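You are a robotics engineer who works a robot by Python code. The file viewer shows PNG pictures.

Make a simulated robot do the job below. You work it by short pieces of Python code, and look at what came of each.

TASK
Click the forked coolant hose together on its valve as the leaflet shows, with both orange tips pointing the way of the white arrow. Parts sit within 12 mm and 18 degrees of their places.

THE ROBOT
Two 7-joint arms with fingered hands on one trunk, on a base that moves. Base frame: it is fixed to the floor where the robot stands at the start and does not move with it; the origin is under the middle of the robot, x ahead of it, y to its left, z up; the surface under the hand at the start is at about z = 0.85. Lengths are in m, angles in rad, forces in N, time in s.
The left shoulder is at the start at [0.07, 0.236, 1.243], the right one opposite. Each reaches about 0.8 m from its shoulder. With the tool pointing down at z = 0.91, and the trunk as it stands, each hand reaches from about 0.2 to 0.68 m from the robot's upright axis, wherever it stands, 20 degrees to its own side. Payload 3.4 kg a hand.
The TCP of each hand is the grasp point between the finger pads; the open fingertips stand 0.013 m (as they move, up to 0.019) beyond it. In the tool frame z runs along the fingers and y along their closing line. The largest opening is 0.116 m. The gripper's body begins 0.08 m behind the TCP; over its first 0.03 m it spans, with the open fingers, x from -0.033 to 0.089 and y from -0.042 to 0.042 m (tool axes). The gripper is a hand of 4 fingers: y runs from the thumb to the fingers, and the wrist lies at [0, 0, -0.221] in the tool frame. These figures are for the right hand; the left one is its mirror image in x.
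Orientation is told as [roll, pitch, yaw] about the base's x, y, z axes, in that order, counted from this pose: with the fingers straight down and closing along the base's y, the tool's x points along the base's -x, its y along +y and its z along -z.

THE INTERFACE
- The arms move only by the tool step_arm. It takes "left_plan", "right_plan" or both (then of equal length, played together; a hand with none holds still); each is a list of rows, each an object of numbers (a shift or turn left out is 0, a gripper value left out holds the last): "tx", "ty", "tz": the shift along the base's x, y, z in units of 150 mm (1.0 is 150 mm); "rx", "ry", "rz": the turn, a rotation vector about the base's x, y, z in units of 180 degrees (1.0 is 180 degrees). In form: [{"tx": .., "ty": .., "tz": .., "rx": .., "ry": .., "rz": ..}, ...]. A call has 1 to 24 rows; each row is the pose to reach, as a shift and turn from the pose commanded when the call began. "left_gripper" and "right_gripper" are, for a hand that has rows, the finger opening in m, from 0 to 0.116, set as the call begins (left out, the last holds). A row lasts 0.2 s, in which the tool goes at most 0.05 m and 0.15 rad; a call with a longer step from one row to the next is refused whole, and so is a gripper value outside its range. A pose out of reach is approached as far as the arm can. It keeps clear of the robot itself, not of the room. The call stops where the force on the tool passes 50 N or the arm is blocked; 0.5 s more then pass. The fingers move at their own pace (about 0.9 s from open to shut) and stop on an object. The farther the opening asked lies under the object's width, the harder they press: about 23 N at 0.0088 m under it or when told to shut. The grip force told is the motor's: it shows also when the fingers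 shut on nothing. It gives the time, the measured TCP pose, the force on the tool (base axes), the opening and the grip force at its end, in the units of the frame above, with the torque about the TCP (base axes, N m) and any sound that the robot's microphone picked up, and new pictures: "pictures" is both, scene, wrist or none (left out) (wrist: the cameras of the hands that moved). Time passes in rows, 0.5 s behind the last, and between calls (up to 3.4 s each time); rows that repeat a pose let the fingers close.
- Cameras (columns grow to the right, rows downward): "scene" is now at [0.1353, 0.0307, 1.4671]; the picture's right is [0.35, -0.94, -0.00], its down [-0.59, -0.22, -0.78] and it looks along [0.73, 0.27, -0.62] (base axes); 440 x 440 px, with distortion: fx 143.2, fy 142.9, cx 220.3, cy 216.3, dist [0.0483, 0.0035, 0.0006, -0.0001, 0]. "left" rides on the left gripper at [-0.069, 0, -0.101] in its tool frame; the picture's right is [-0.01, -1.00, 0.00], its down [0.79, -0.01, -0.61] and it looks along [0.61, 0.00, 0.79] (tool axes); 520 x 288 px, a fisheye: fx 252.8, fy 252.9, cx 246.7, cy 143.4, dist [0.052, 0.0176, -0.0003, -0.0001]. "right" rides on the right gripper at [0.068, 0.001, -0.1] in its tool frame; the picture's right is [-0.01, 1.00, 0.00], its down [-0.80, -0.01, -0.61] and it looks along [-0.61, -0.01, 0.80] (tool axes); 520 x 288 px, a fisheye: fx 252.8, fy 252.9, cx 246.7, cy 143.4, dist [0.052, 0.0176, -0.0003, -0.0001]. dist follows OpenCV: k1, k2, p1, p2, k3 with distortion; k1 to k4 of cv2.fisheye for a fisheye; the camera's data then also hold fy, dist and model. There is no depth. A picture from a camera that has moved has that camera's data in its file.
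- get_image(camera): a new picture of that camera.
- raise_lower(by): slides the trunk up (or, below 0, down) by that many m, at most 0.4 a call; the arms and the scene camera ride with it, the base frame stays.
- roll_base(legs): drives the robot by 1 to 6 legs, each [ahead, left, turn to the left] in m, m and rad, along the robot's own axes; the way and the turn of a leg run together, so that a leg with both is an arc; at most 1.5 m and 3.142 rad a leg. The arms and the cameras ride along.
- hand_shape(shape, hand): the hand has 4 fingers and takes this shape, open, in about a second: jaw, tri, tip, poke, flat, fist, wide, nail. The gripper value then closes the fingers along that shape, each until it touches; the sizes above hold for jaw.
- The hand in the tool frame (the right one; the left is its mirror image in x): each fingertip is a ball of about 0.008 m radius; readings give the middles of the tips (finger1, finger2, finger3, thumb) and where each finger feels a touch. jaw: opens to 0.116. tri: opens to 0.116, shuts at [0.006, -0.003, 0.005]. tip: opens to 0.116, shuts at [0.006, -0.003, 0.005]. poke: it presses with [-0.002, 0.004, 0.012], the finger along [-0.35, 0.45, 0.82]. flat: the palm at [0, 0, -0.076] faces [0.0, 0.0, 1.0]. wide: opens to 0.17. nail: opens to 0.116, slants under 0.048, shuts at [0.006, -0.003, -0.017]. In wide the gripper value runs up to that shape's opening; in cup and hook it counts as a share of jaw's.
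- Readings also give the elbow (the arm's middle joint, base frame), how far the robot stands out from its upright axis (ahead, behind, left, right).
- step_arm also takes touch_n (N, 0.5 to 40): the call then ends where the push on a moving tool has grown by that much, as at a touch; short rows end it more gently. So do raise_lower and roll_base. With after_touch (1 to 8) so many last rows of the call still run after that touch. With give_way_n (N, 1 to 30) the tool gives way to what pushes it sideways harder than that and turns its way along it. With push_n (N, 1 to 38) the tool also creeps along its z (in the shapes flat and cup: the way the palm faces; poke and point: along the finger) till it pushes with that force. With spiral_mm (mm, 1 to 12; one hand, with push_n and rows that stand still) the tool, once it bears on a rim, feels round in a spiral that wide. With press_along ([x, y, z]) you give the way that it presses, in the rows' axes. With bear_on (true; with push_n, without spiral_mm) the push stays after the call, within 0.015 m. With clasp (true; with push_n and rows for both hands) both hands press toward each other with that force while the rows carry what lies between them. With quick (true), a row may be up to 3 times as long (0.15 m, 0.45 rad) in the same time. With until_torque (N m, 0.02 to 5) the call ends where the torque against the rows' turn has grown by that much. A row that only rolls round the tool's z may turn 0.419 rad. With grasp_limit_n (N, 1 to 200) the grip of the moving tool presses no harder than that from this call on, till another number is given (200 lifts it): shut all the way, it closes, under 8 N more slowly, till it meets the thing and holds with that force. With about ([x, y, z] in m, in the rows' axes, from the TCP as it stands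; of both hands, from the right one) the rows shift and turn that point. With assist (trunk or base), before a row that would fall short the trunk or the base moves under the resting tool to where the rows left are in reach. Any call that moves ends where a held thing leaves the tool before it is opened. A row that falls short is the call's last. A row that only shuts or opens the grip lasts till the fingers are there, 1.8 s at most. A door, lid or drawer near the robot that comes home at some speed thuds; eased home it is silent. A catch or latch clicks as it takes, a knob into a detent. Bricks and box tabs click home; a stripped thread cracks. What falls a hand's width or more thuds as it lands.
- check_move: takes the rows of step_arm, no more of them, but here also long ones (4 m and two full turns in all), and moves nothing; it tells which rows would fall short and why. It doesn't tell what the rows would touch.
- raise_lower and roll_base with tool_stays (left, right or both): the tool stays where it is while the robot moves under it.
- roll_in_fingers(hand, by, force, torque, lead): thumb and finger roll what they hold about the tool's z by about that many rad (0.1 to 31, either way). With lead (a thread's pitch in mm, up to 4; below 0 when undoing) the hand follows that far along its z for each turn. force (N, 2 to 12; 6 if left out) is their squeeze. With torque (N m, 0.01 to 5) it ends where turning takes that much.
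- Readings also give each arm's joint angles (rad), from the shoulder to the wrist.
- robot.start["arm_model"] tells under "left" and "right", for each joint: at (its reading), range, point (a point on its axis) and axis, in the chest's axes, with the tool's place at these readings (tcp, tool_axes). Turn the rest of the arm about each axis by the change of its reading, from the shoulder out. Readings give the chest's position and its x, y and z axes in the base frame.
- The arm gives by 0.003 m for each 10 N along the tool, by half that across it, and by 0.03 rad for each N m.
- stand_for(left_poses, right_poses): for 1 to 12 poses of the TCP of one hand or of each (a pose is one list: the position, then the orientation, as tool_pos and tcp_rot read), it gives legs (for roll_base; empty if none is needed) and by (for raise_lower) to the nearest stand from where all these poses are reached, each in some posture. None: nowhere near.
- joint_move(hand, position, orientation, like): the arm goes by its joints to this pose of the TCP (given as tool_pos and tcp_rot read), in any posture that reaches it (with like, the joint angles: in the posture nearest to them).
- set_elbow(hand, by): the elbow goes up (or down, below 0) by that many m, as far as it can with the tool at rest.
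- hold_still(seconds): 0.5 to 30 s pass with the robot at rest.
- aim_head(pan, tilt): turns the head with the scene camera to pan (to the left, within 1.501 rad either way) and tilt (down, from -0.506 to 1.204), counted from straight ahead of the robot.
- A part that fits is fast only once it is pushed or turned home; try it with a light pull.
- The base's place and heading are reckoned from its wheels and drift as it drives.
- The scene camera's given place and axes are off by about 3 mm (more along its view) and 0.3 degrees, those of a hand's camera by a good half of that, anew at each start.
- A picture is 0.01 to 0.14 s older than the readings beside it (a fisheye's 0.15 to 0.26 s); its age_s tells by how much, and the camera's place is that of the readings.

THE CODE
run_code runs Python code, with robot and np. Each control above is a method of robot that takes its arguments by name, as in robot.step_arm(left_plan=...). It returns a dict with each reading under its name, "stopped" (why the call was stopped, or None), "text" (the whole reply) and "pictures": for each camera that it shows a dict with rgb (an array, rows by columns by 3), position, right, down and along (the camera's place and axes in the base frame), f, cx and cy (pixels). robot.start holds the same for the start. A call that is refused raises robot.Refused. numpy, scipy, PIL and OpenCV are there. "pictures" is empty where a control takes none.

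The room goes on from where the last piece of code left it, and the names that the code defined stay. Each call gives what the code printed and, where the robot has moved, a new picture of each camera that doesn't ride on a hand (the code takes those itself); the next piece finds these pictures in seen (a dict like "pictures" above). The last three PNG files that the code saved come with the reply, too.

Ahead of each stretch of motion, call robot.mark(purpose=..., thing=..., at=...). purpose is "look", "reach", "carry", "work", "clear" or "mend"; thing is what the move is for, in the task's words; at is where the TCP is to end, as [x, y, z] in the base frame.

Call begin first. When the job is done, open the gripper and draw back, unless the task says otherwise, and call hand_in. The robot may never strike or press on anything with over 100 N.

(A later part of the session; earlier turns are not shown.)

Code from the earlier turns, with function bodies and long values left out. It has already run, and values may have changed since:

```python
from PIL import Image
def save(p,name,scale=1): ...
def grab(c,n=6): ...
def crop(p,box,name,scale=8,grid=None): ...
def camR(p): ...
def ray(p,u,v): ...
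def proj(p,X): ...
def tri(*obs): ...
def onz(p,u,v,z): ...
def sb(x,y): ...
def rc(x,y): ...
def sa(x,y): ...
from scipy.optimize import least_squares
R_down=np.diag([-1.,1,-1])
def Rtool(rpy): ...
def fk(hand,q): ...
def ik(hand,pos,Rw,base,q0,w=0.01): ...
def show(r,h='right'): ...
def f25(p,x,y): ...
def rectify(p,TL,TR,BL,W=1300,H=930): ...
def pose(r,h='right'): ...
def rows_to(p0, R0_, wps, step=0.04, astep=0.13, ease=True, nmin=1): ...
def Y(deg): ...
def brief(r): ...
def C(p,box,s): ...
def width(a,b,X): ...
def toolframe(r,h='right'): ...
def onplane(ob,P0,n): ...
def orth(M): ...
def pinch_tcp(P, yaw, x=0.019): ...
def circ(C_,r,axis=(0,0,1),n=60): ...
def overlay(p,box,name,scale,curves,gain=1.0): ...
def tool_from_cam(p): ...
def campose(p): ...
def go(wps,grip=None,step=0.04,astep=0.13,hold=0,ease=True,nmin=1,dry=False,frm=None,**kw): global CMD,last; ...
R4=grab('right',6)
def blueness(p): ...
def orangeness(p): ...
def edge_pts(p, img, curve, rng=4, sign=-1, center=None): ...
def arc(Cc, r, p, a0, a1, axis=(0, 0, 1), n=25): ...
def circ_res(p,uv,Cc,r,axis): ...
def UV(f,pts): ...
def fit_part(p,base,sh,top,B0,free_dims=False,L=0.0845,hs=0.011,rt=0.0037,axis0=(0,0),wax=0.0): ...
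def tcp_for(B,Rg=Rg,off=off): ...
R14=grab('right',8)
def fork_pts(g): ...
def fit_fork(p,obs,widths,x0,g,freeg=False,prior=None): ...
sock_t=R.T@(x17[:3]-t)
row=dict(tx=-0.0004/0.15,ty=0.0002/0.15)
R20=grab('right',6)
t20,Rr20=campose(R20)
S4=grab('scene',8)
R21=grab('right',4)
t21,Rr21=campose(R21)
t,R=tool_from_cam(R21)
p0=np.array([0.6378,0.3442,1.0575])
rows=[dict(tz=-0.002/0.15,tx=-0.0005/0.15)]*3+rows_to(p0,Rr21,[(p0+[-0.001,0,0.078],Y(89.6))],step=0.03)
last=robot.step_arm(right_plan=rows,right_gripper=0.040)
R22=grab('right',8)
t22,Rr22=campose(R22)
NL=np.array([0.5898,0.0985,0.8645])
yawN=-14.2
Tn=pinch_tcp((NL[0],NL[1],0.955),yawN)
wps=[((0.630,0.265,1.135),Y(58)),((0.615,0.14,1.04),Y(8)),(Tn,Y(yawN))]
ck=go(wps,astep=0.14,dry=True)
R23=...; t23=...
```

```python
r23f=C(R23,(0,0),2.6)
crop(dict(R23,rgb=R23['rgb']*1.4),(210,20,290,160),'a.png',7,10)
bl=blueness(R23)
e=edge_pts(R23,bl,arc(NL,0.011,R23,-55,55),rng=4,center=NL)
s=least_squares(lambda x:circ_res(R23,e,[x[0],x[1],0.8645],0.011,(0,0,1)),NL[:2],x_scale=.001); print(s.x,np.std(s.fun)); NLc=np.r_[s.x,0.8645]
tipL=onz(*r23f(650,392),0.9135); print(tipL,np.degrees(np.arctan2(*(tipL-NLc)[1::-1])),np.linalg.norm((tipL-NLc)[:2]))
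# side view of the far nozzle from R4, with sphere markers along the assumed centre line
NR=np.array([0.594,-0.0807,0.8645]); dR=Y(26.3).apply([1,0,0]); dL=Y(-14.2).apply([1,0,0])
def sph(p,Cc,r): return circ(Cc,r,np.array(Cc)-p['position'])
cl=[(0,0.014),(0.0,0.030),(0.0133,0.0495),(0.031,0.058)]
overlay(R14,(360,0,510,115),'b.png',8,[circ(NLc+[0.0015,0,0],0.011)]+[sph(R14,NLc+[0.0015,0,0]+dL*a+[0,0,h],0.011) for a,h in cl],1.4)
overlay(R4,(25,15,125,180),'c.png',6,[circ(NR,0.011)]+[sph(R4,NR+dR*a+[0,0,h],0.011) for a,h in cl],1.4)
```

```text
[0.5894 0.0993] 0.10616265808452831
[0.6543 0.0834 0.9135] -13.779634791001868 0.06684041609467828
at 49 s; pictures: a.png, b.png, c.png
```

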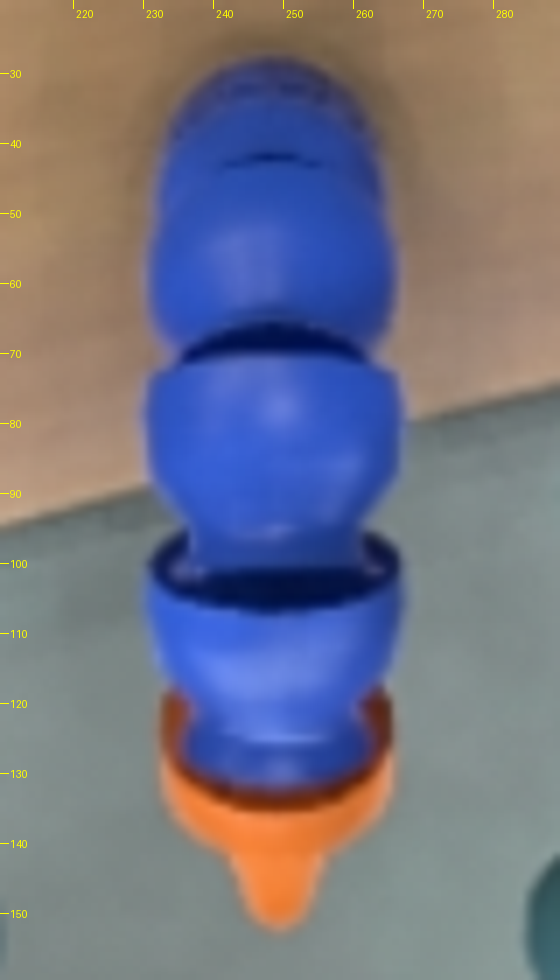

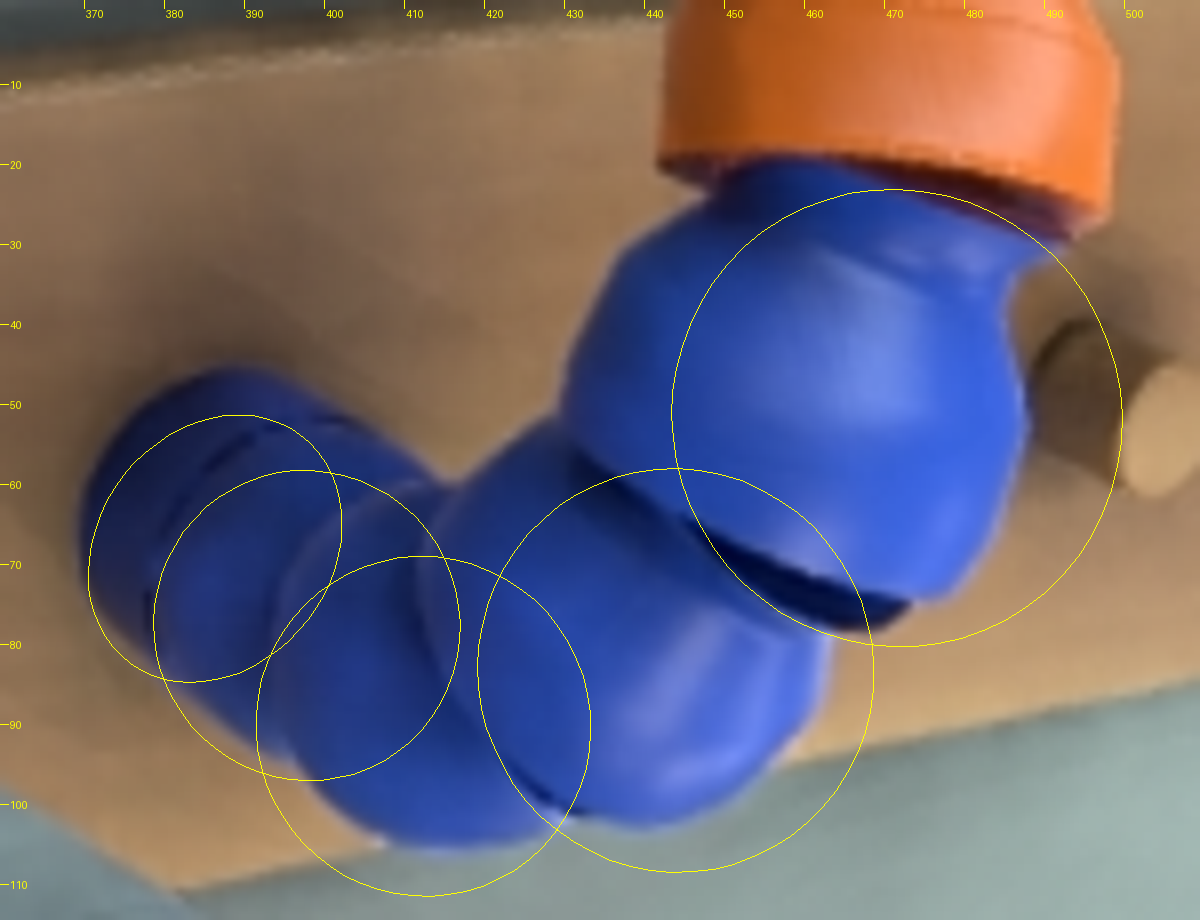

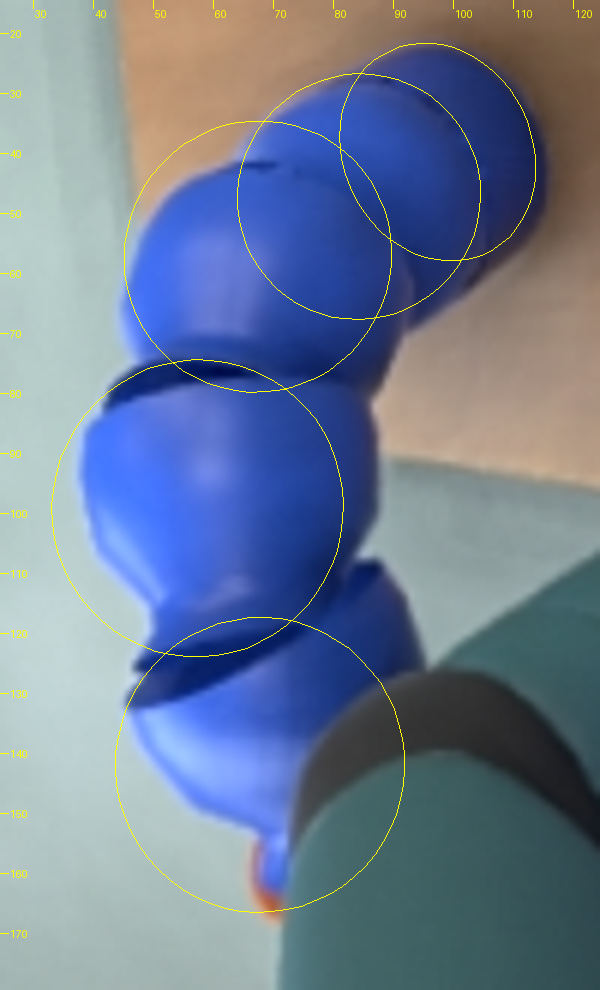

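```python
yawN=-13.8; dL=Y(yawN).apply([1,0,0])
Tn=pinch_tcp(NLc+dL*0.0015+[0,0,0.028],yawN); print(Tn)
go([(Tn+[0,0,0.04],Y(yawN)),(Tn,Y(yawN))],step=0.022,frm=(t23,Y(-14.2)))
R24=grab('right',8); t24,Rr24=campose(R24); print(t24,Rr24.as_euler('xyz'))
def fit_foot(p,B0,z):
    B=np.array(B0,float); bl=blueness(p)
    for i in range(2):
        e=edge_pts(p,bl,arc(B,0.011,p,-50,50),rng=5,center=B)
        s=least_squares(lambda x:circ_res(p,e,[x[0],x[1],z],0.011,(0,0,1)),B[:2],x_scale=.001); B=np.r_[s.x,z]
    return B,np.std(s.fun)
B,e=fit_foot(R24,NLc,0.8645); t,R=tool_from_cam(R24); print(B,e,R.T@(B-t))
overlay(R24,(120,0,400,288),'a.png',3.5,[circ(B,0.011)],1.3)
```

```text
[0.6093 0.0944 0.8975]
t: 50.4
right_tool_pos: [0.6104, 0.0944, 0.9]
right_tcp_rot: [-0.004, 0.0, -0.247]
right_contact_force: [-0.4, 0.9, -0.1]
right_moment: [0.01, 0.0, 0.03]
right_width: 0.04
right_finger_force: 0.0
right_fingertips: [[0.0192, 0.0286, 0.0051], [-0.0198, 0.0274, 0.0048], [-0.0192, -0.0281, 0.0055], [0.0189, -0.0283, 0.0055]]
right_joint angles: [1.312, 1.312, -1.653, 1.798, -1.717, 1.265, 2.751]
right joints allow a turn about the tool's z of: [0.175, -5.76]
chest position: [0.0645, 0.2636, 1.2459]
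[0.6097 0.0947 0.9003] [-0.0046 -0.003  -0.2496]
[0.5908 0.0992 0.8645] 0.19130587024037482 [ 0.0195 -0.0002  0.0358]
at 50 s; pictures: scene, a.png
```

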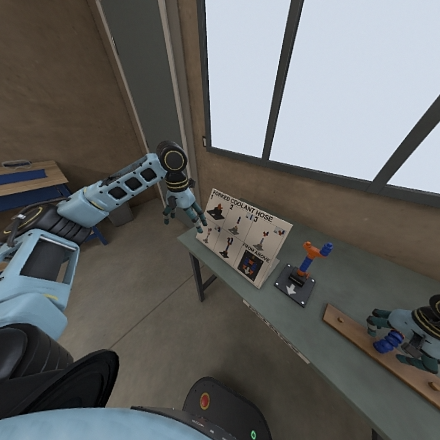

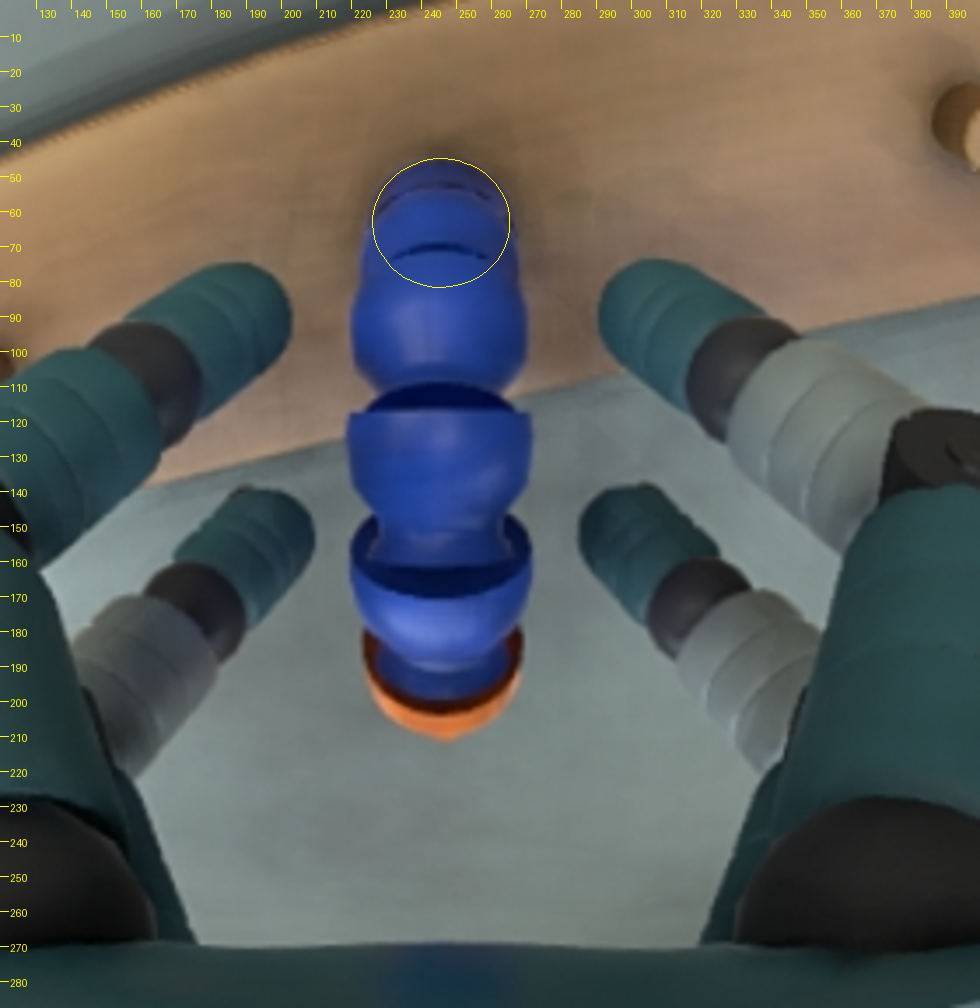

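```python
d=dL*0.0012+np.array([0,0,-0.002])
row=dict(tx=d[0]/.15,ty=d[1]/.15,tz=d[2]/.15)
last=robot.step_arm(right_plan=[row]*4,right_gripper=0.011); brief(last)
if last['right_finger_force']<15:
    last=robot.hold_still(seconds=0.5); brief(last)
R25=grab('right',8); t25,Rr25=campose(R25); print(t25,Rr25.as_euler('xyz'))
B,e=fit_foot(R25,NLc,0.8645); t,R=tool_from_cam(R25); print(B,e,R.T@(B-t))
overlay(R25,(120,0,400,288),'a.png',3.5,[circ(B,0.011)],1.3)
```

```text
t: 51.5
right_tool_pos: [0.6117, 0.0937, 0.8978]
right_tcp_rot: [-0.004, -0.001, -0.247]
right_contact_force: [0.5, -0.7, 0.0]
right_mean force: [-0.07, -0.14, 0.27]
right_moment: [0.0, -0.01, 0.02]
right_width: 0.0185
right_finger_force: 20.7
right_fingertips: [[0.0189, 0.0161, 0.0041], [-0.0192, 0.0052, 0.0007], [-0.019, -0.0041, -0.0001], [0.0183, -0.0149, 0.0031]]
right_touch: [[0.0204, 0.0105, 0.0027], -, -, [0.0203, -0.0097, 0.0035]]
right_joint angles: [1.307, 1.307, -1.655, 1.787, -1.719, 1.257, 2.745]
right joints allow a turn about the tool's z of: [0.175, -5.76]
chest position: [0.0645, 0.2635, 1.2459]
[0.6114 0.0945 0.8982] [-0.0038 -0.0019 -0.2457]
[0.5916 0.0991 0.8645] 0.22121444422427275 [ 0.0204 -0.0002  0.0337]
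at 52 s; pictures: scene, a.png
```

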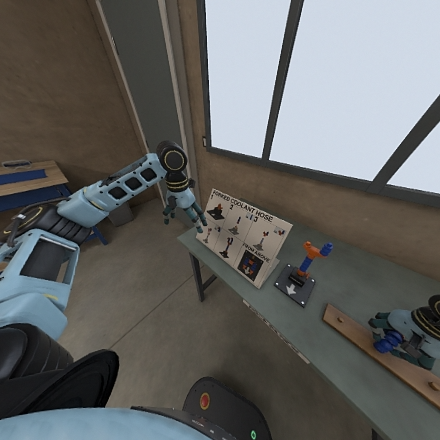

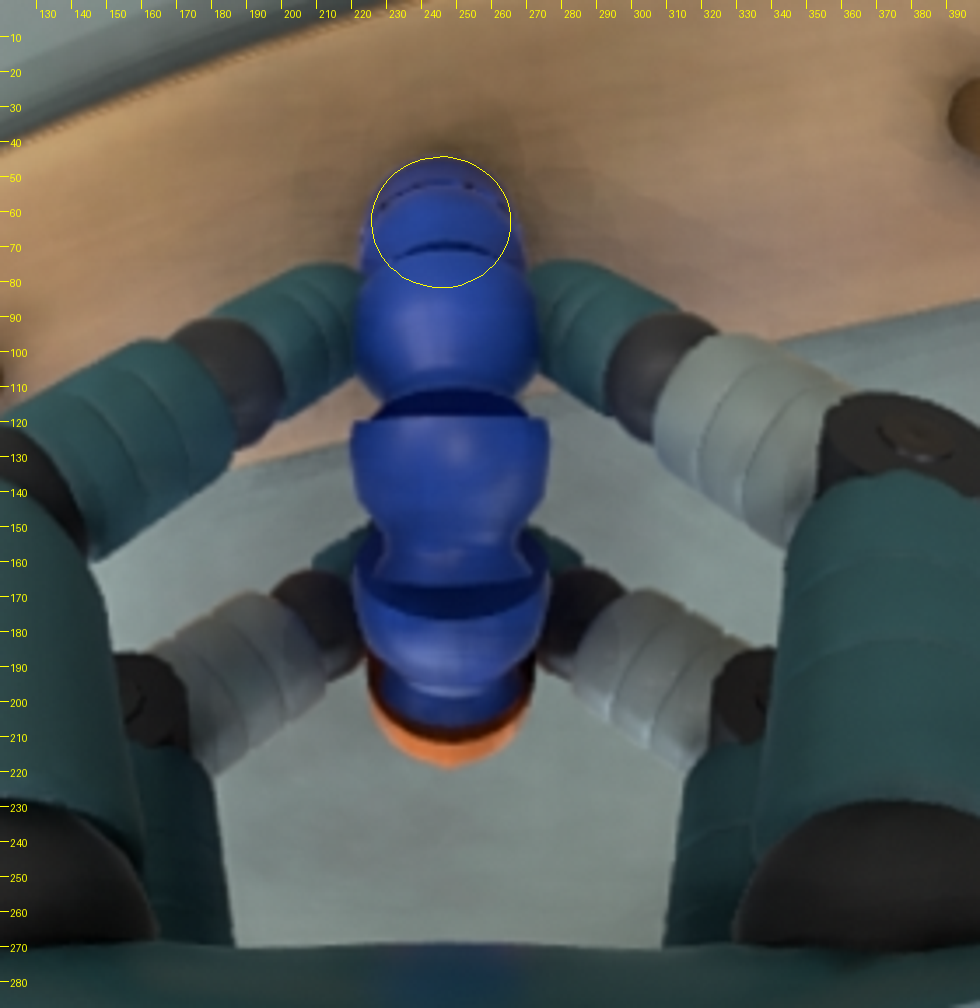

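```python
SS=np.array([0.6378,0.3692,1.0640]); SL=np.array([0.6378,0.3192,1.0985])   # shoulders of short and long arm
robot.mark(purpose='carry',thing='first nozzle piece',at=[0.617,0.369,1.098])
p0=t25.copy(); CMD=(p0,Y(yawN))
go([(p0+[0,0,0.035],Y(yawN))],step=0.012)
R26=grab('right',8); t26,Rr26=campose(R26); print(t26,Rr26.as_euler('xyz'))
t_,R_=tool_from_cam(R25); footN=R_.T@(B-t_)
t,R=tool_from_cam(R26)
overlay(R26,(120,0,400,288),'a.png',3.5,[circ(t+R@footN,0.011)],1.3)
```

```text
t: 52.9
right_tool_pos: [0.6125, 0.0939, 0.9327]
right_tcp_rot: [-0.002, -0.001, -0.247]
right_contact_force: [0.3, -0.7, 0.0]
right_moment: [-0.02, -0.03, 0.02]
right_width: 0.0177
right_finger_force: 17.4
right_fingertips: [[0.0189, 0.0161, 0.0041], [-0.0193, 0.006, -0.0007], [-0.0187, -0.0046, 0.0007], [0.0183, -0.0149, 0.0031]]
right_touch: [[0.0202, 0.0108, 0.0029], -, -, [0.0193, -0.0104, 0.0018]]
right_joint angles: [1.354, 1.342, -1.606, 1.833, -1.688, 1.346, 2.745]
right joints allow a turn about the tool's z of: [0.175, -5.76]
chest position: [0.0645, 0.2636, 1.2459]
[0.6123 0.0948 0.9328] [-0.0039 -0.0024 -0.2486]
at 53 s; pictures: scene, a.png
```

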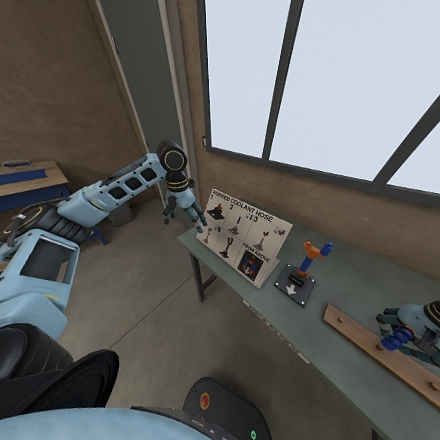

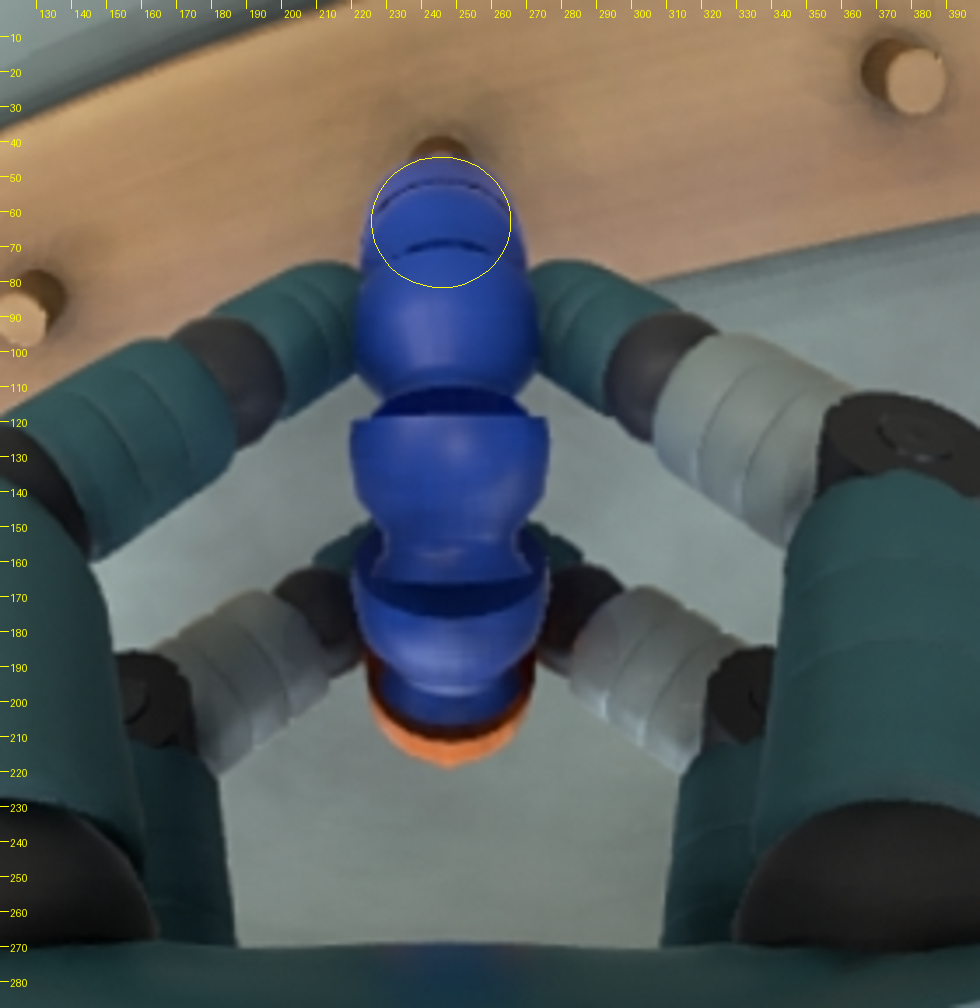

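```python
def sweep(p0,yaw0,p1,yaw1,ztop,n=24,zs=0.68):
    rows=[]; pts=[]
    for i in range(1,n+1):
        s=i/n; sm=s*s*(3-2*s)
        xy=p0[:2]+(np.array(p1[:2])-p0[:2])*sm
        if s<zs: u=s/zs; z=p0[2]+(ztop-p0[2])*(0.5*u*u*(3-2*u)+0.5*(1-(1-u)**2))
        else: u=(s-zs)/(1-zs); z=ztop+(p1[2]-ztop)*u*u*(3-2*u)
        d=(np.r_[xy,z]-p0)/0.15
        rows.append(dict(tx=float(d[0]),ty=float(d[1]),tz=float(d[2]),rz=float((yaw1-yaw0)*s/180))); pts.append(np.r_[xy,z,yaw0+(yaw1-yaw0)*s])
    return rows,np.array(pts)
H1=np.array([0.6174,0.347,1.155])
rows,pts=sweep(t26,-14.2,H1,181,1.165); print(pts[::2])
try:
    ck=robot.check_move(right_plan=rows); print(ck['text'])
except robot.Refused as ex: print('refused',ex)
```

```text
[[  0.6123   0.0961   0.9478  -6.0667]
 [  0.6125   0.1057   0.9819  10.2   ]
 [  0.6129   0.1231   1.019   26.4667]
 [  0.6133   0.1467   1.0568  42.7333]
 [  0.6139   0.1746   1.0925  59.    ]
 [  0.6145   0.2052   1.1237  75.2667]
 [  0.6152   0.2366   1.1477  91.5333]
 [  0.6158   0.2672   1.1621 107.8   ]
 [  0.6163   0.2952   1.1648 124.0667]
 [  0.6168   0.3187   1.1622 140.3333]
 [  0.6172   0.3362   1.1584 156.6   ]
 [  0.6174   0.3457   1.1555 172.8667]]
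every row is in reach
right fingertips at the last pose, as now bent (base frame): [[0.637, 0.33, 1.151], [0.599, 0.339, 1.155], [0.599, 0.35, 1.155], [0.636, 0.361, 1.152]]
at 53 s; pictures: scene
```

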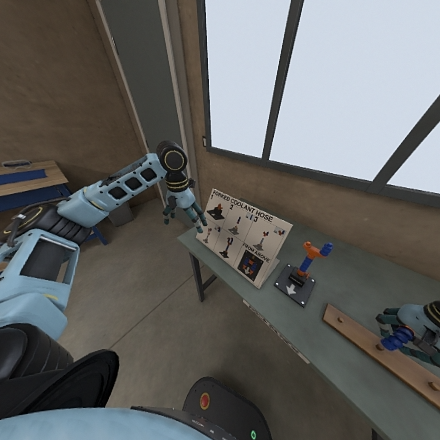

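```python
last=robot.step_arm(right_plan=rows,right_gripper=0.0); brief(last)
R27=grab('right',8); t27,Rr27=campose(R27); print(t27,Rr27.as_euler('xyz'))
t,R=tool_from_cam(R27)
overlay(R27,(0,0,520,288),'a.png',2.6,[circ(t+R@footN,0.011),circ(SS,0.0115),circ(SL,0.0115)],1.2)
overlay(R27,(185,15,315,100),'b.png',9,[circ(t+R@footN,0.011),circ(SS,0.0115),circ(SL,0.0115),circ(SS+[0,0,0.0108],0.0042),circ(SL+[0,0,0.0108],0.0042)],1.4)
```

```text
t: 59.1
right_tool_pos: [0.6176, 0.3453, 1.1559]
right_tcp_rot: [-0.002, -0.003, -3.121]
right_contact_force: [0.1, -0.7, -0.8]
right_moment: [0.01, 0.01, -0.03]
right_width: 0.0152
right_finger_force: 10.0
right_fingertips: [[0.0189, 0.0161, 0.0041], [-0.0186, 0.0067, 0.0007], [-0.0192, -0.0055, 0.0014], [0.02, -0.0162, 0.0055]]
right_touch: [[0.0206, 0.01, 0.0037], -, -, [0.0194, -0.0116, 0.0048]]
right_joint angles: [1.761, 0.518, -1.438, 1.309, -1.466, 1.827, -0.354]
right joints allow a turn about the tool's z of: [3.316, -2.618]
chest position: [0.0655, 0.2652, 1.2446]
[0.6195 0.3474 1.154 ] [-0.0039 -0.0032 -3.1236]
at 59 s; pictures: scene, a.png, b.png
```

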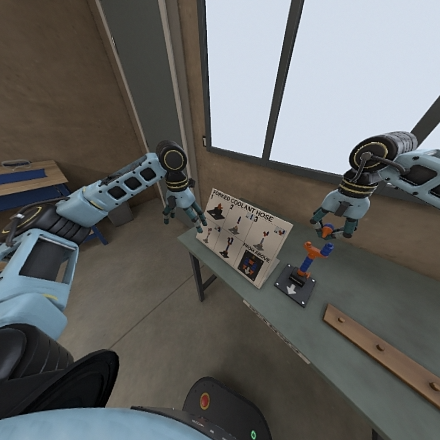

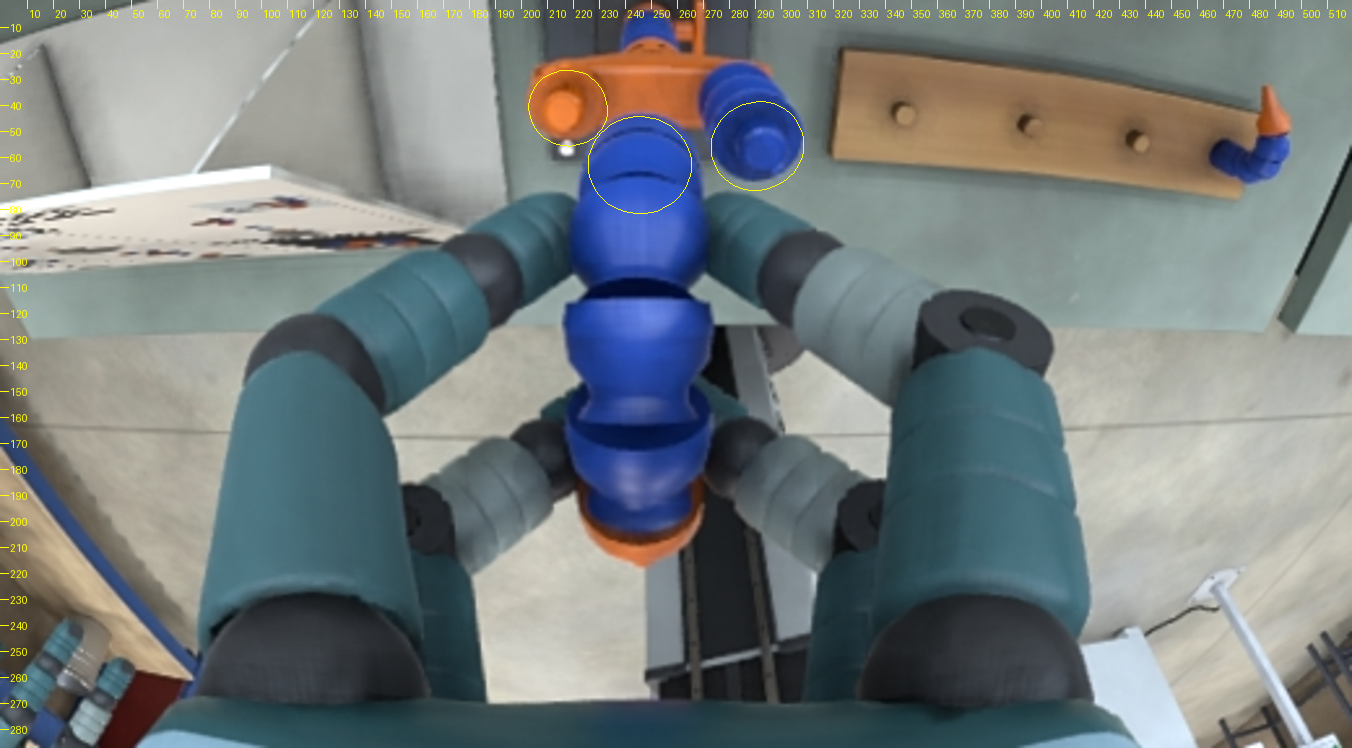

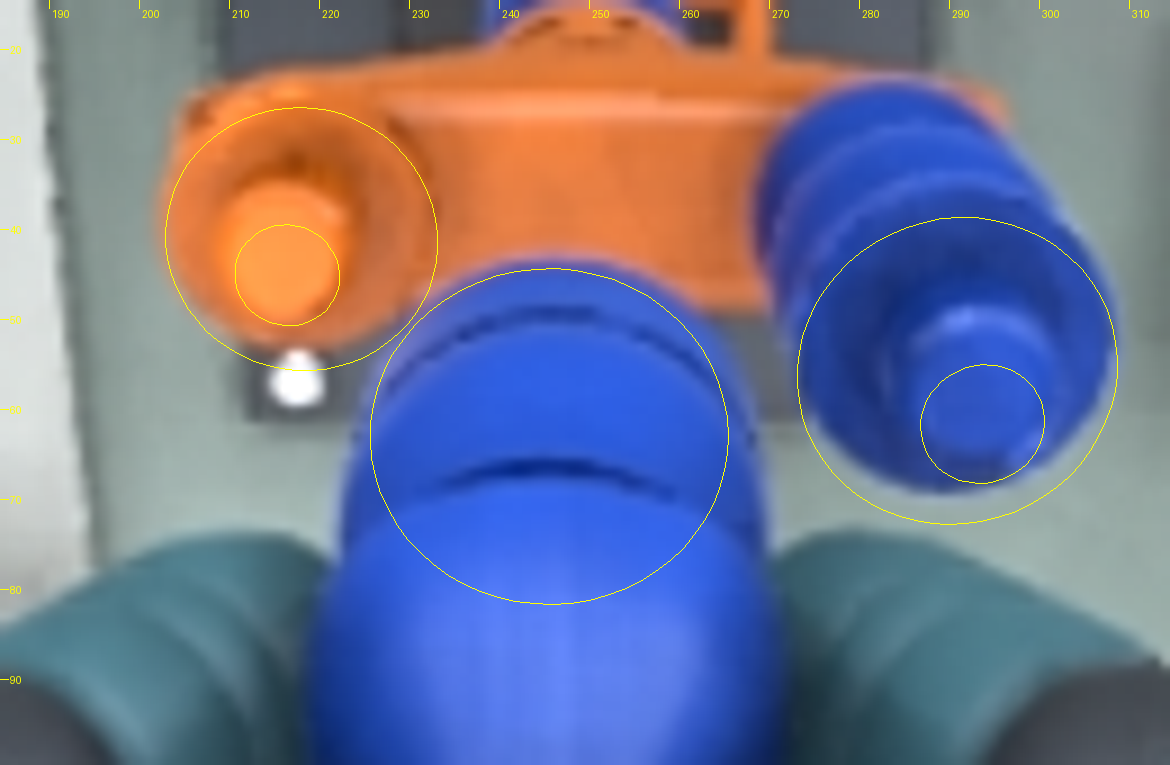

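```python
def vprofile(p,u0,w=4):
    a=np.asarray(p['rgb'],float)[:,int(u0-w):int(u0+w+1)].mean(1); return a
import matplotlib
matplotlib.use('Agg')
import matplotlib.pyplot as plt
fig,ax=plt.subplots(figsize=(14,5))
for p_,u,n in [(R24,245,'24'),(R25,246,'25'),(R26,246,'26'),(R27,245,'27')]:
    a=vprofile(p_,u); b=a[:,2]-a[:,0]; ax.plot(np.arange(35,230),b[35:230]/b[80:100].mean(),label=n)
ax.legend(); ax.set_xticks(range(35,230,5)); ax.grid(); plt.tight_layout(); plt.savefig('a.png')
S6=grab('scene',10); crop(dict(S6,rgb=S6['rgb']*1.5),(295,200,365,275),'b.png',12,10)
r27=C(R27,(185,15),9)
sr=UV(r27,[(157,215),(185,300),(240,342),(300,350),(365,328),(425,260),(430,190),(395,122),(290,88),(205,118)])
for rr in (0.011,0.0115):
    s=least_squares(lambda x:circ_res(R27,sr,x,rr,(0,0,1)),SS,x_scale=.001); print(rr,s.x,np.std(s.fun))
print('short top',onz(*r27(284,260),1.0748),'long top',onz(*r27(978,398),1.1093))
r22f=C(R22,(0,0),2.6)
print(tri(r27(284,260),r22f(645,285)),tri(r27(978,398),r22f(635,156)))
```

```text
Traceback (most recent call last):
  File "code46", line 4, in <module>
    import matplotlib
ModuleNotFoundError: No module named 'matplotlib'
at 59 s; pictures: none, as the robot has not moved
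```

```python
tiles=[]
for p_ in (R24,R26,R27):
    tiles.append(crop(dict(p_,rgb=p_['rgb']*1.4),(210,35,285,225),'t.png',5.5,10))
im=Image.new('RGB',(sum(t.width for t in tiles),tiles[0].height)); x=0
for t_ in tiles: im.paste(t_,(x,0)); x+=t_.width
im.save('a.png')
import os; os.remove('t.png')
S6=grab('scene',10); crop(dict(S6,rgb=S6['rgb']*1.5),(295,200,365,275),'b.png',12,10)
r27=C(R27,(185,15),9)
sr=UV(r27,[(157,215),(185,300),(240,342),(300,350),(365,328),(425,260),(430,190),(395,122),(290,88),(205,118)])
for rr in (0.011,0.0115):
    s=least_squares(lambda x:circ_res(R27,sr,x,rr,(0,0,1)),SS,x_scale=.001); print(rr,s.x,np.std(s.fun))
print('short top',onz(*r27(284,260),1.0748),'long top',onz(*r27(978,398),1.1093))
r22f=C(R22,(0,0),2.6)
print(tri(r27(284,260),r22f(645,285)),tri(r27(978,398),r22f(635,156)))
```

```text
0.011 [0.642  0.3686 1.0734] 0.31977259442154954
0.0115 [0.64   0.3696 1.0652] 0.31977259442523653
short top [0.6391 0.3694 1.0748] long top [0.6397 0.3197 1.1093]
(array([0.638 , 0.37  , 1.0726]), [0.5, 0.5]) (array([0.6389, 0.3196, 1.1079]), [0.3, 0.3])
at 59 s; pictures: a.png, b.png
```

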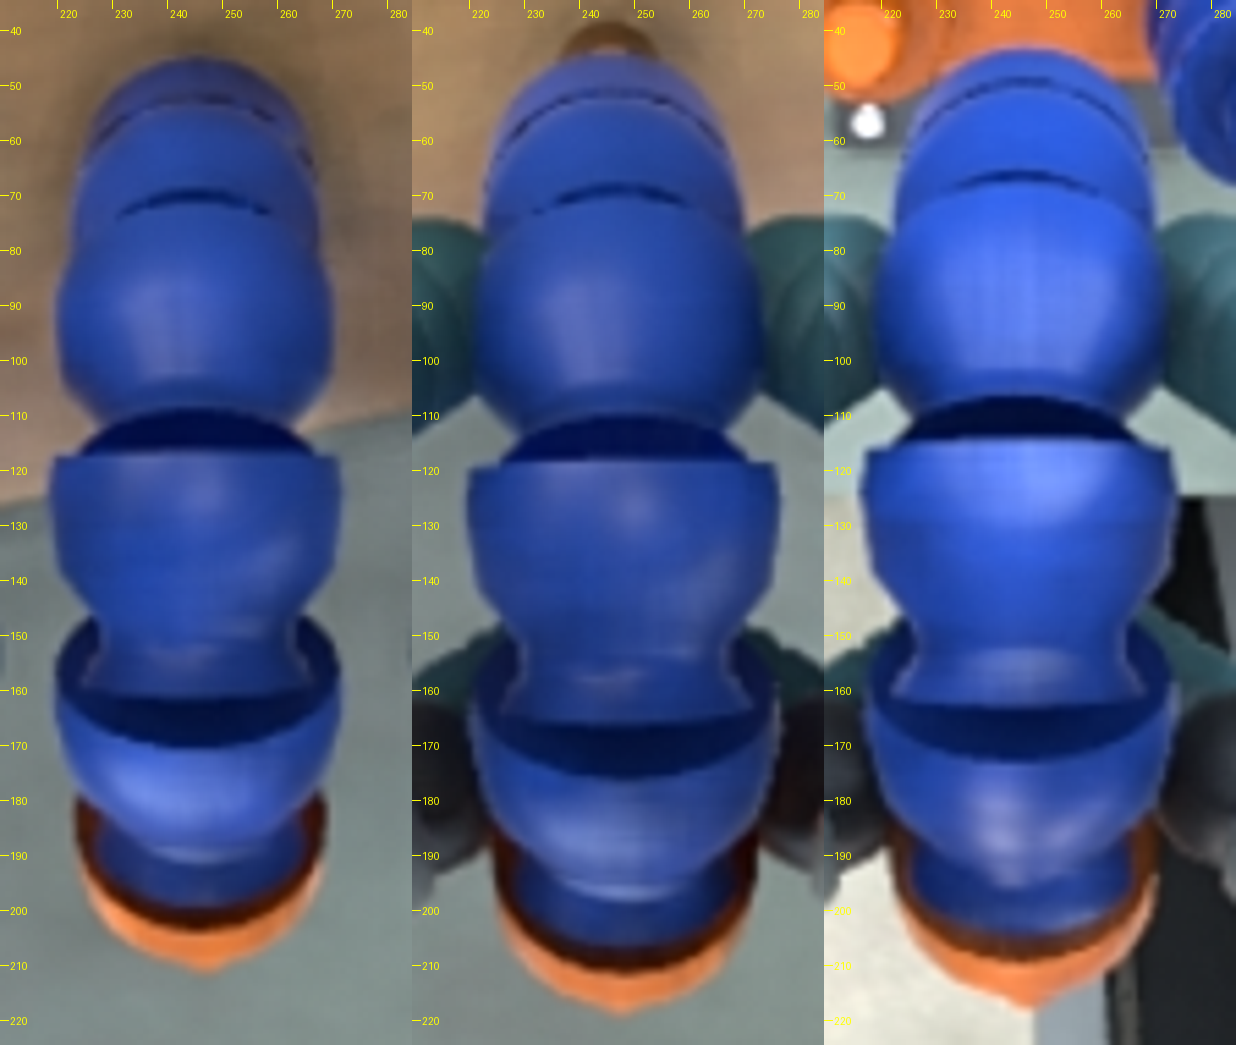

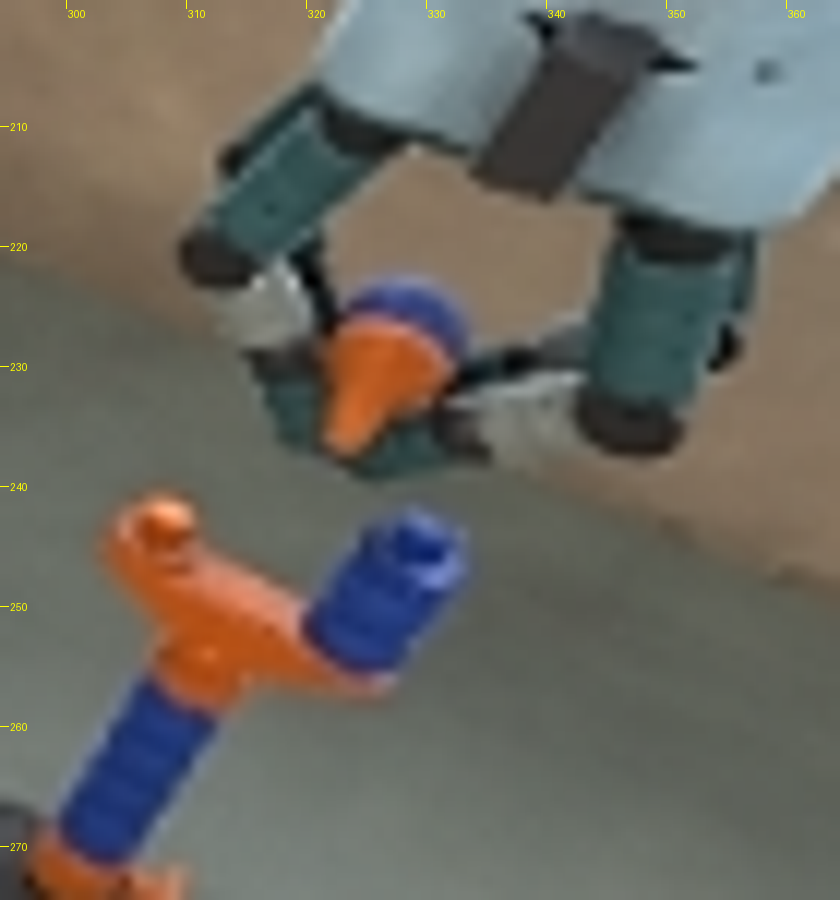

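```python
t,R=tool_from_cam(R27)
B,e=fit_foot(R27,t+R@footN,(t+R@footN)[2]-0.0003); footN=R.T@(B-t); print(B,e,footN)
SS=np.array([0.6393,0.3695,1.064])
Rg=Y(181)
G=SS+[0,0,0.017]-(Rg.as_matrix()@R_down)@footN; print(G)
go([(G+[0,-0.004,0.025],Rg),(G,Rg)],step=0.015,frm=(t27,Rr27))
R28=grab('right',8); t28,Rr28=campose(R28); print(t28,Rr28.as_euler('xyz'))
t,R=tool_from_cam(R28); print('foot',t+R@footN)
overlay(R28,(0,0,520,288),'a.png',2,[circ(t+R@footN,0.011),circ(SS,0.0115)],1.2)
overlay(R28,(195,15,325,100),'b.png',9,[circ(t+R@footN,0.011),circ(SS,0.0115)],1.3)
```

```text
[0.6405 0.3475 1.12  ] 0.33801477686011094 [0.0211 0.0003 0.034 ]
[0.6181 0.3695 1.115 ]
t: 60.5
right_tool_pos: [0.6155, 0.3673, 1.1165]
right_tcp_rot: [0.002, -0.005, -3.123]
right_contact_force: [0.5, 1.1, 0.2]
right_moment: [0.0, -0.03, 0.02]
right_width: 0.0152
right_finger_force: 10.2
right_fingertips: [[0.0189, 0.0161, 0.0041], [-0.0186, 0.0067, 0.0007], [-0.0192, -0.0055, 0.0014], [0.02, -0.0162, 0.0055]]
right_touch: [[0.0202, 0.0101, 0.0041], -, -, [0.0203, -0.0103, 0.0039]]
right_joint angles: [1.698, 0.471, -1.468, 1.297, -1.503, 1.756, -0.332]
right joints allow a turn about the tool's z of: [3.316, -2.618]
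chest position: [0.0656, 0.2654, 1.2446]
[0.6174 0.3674 1.1152] [ 0.     -0.0039 -3.1203]
foot [0.6384 0.3674 1.0811]
at 61 s; pictures: scene, a.png, b.png
```

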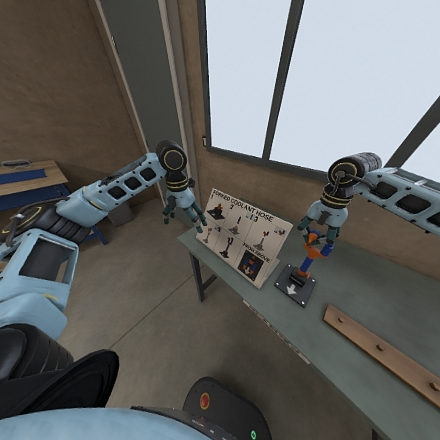

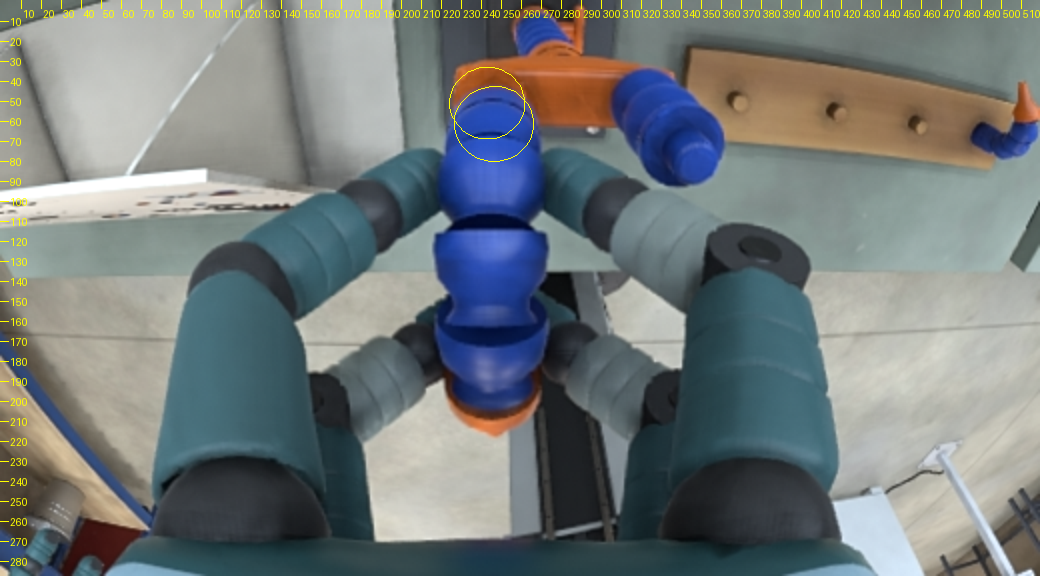

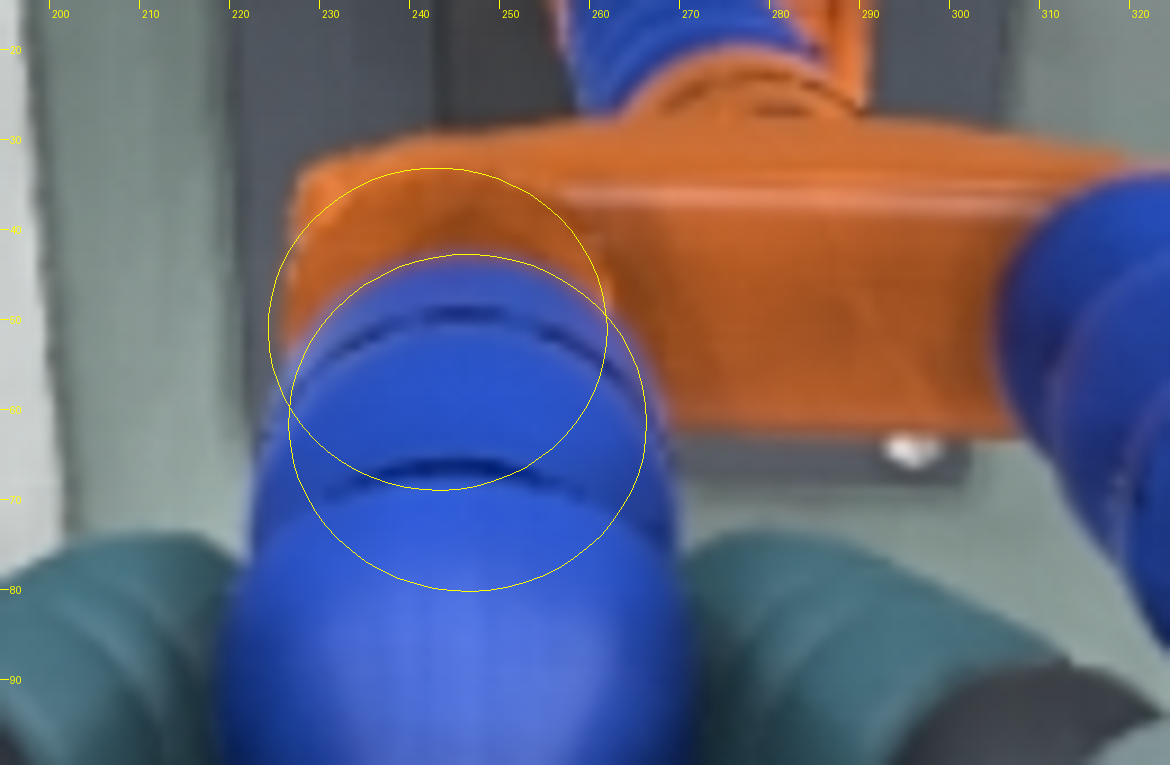

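```python
def fit_shoulder(p,S0_,img,a0,a1,r=0.0115,rng=4,sign=-1):
    S=np.array(S0_,float)
    for i in range(2):
        e=edge_pts(p,img,arc(S,r,p,a0,a1),rng=rng,center=S,sign=sign)
        s=least_squares(lambda x:circ_res(p,e,[x[0],x[1],S[2]],r,(0,0,1)),S[:2],x_scale=.001,loss='soft_l1',f_scale=0.3); S=np.r_[s.x,S[2]]
    return S,np.std(s.fun)
a,e=fit_shoulder(R27,[0.6397,0.3197,1.0985],blueness(R27),95,265); print(a,e)
b,e=fit_shoulder(R28,[0.6397,0.3190,1.0985],blueness(R28),95,265); print(b,e)
overlay(R28,(295,25,375,105),'b.png',10,[circ(b,0.0115),circ(b+[0,0,0.0108],0.0042)],1.4)
SS28=SS+(b-a); t,R=tool_from_cam(R28); print(SS28,'corr',SS28-(t+R@footN))
```

```text
[0.6403 0.3196 1.0985] 0.09724157594496197
[0.641  0.3195 1.0985] 0.7005528454065925
[0.64   0.3694 1.064 ] corr [ 0.0016  0.0019 -0.0171]
at 61 s; pictures: b.png
```

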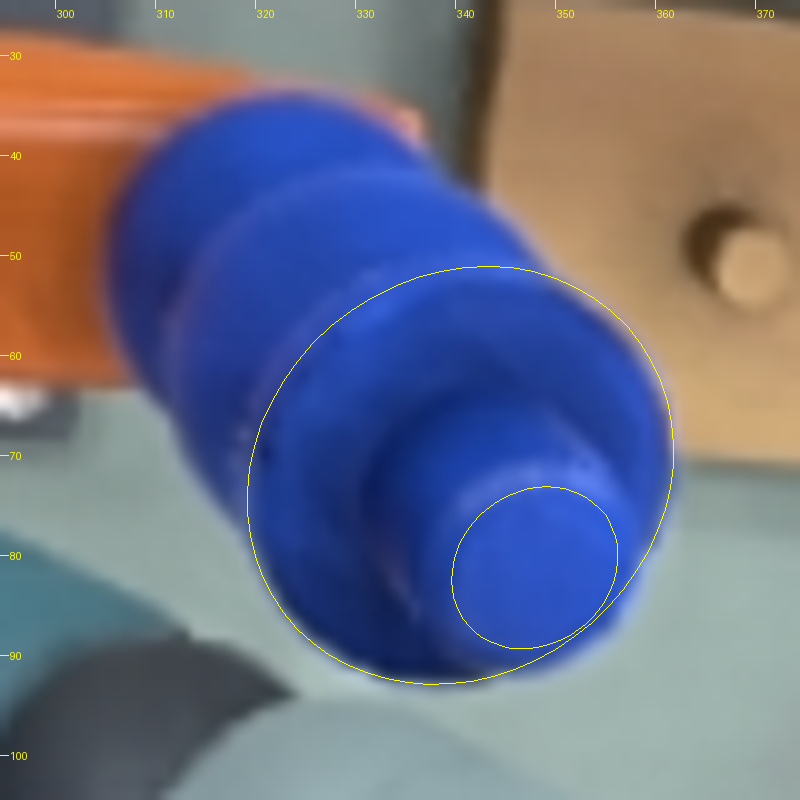

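```python
c=np.array([0.0011,0.0015,0])
go([(t28+c+[0,0,-0.002],Rr28),(t28+c+[0,0,-0.019],Rr28)],step=0.003,frm=(t28,Rr28),ease=False,touch_n=3)
R29=grab('right',8); t29,Rr29=campose(R29); t,R=tool_from_cam(R29); print(t29,Rr29.as_euler('xyz'),'foot',t+R@footN)
b,e=fit_shoulder(R29,[0.6403,0.3195,1.0985],blueness(R29),95,160); print(b,e)
overlay(R29,(0,0,520,288),'a.png',2,[circ(t+R@footN,0.011),circ(SS,0.0115),circ(b,0.0115)],1.2)
overlay(R29,(195,15,325,100),'b.png',9,[circ(t+R@footN,0.011),circ(SS,0.0115)],1.3)
```

```text
t: 62.6
right_tool_pos: [0.6165, 0.3706, 1.1008]
right_tcp_rot: [0.004, -0.006, -3.123]
right_contact_force: [-0.1, -0.9, -3.0]
right_moment: [-0.03, 0.09, -0.04]
right_width: 0.0148
right_finger_force: 15.2
right_fingertips: [[0.0189, 0.0161, 0.0041], [-0.0191, 0.0046, 0.0018], [-0.0191, -0.0053, 0.0013], [0.018, -0.015, 0.0033]]
right_touch: [[0.0205, 0.0107, 0.0039], -, -, [0.0197, -0.0099, 0.0038]]
right_joint angles: [1.676, 0.468, -1.478, 1.297, -1.517, 1.733, -0.33]
right joints allow a turn about the tool's z of: [3.316, -2.618]
chest position: [0.066, 0.2652, 1.2445]
stopped in row 7 (right hand): the force on the tool changed by as much as was asked; the commanded pose now lies on the row's line, as far along as the tool got
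[0.6192 0.3706 1.1016] [ 0.0015 -0.0061 -3.1227] foot [0.6401 0.3706 1.0675]
[0.6421 0.3235 1.0985] 1.9483386104187654
at 63 s; pictures: scene, a.png, b.png
```

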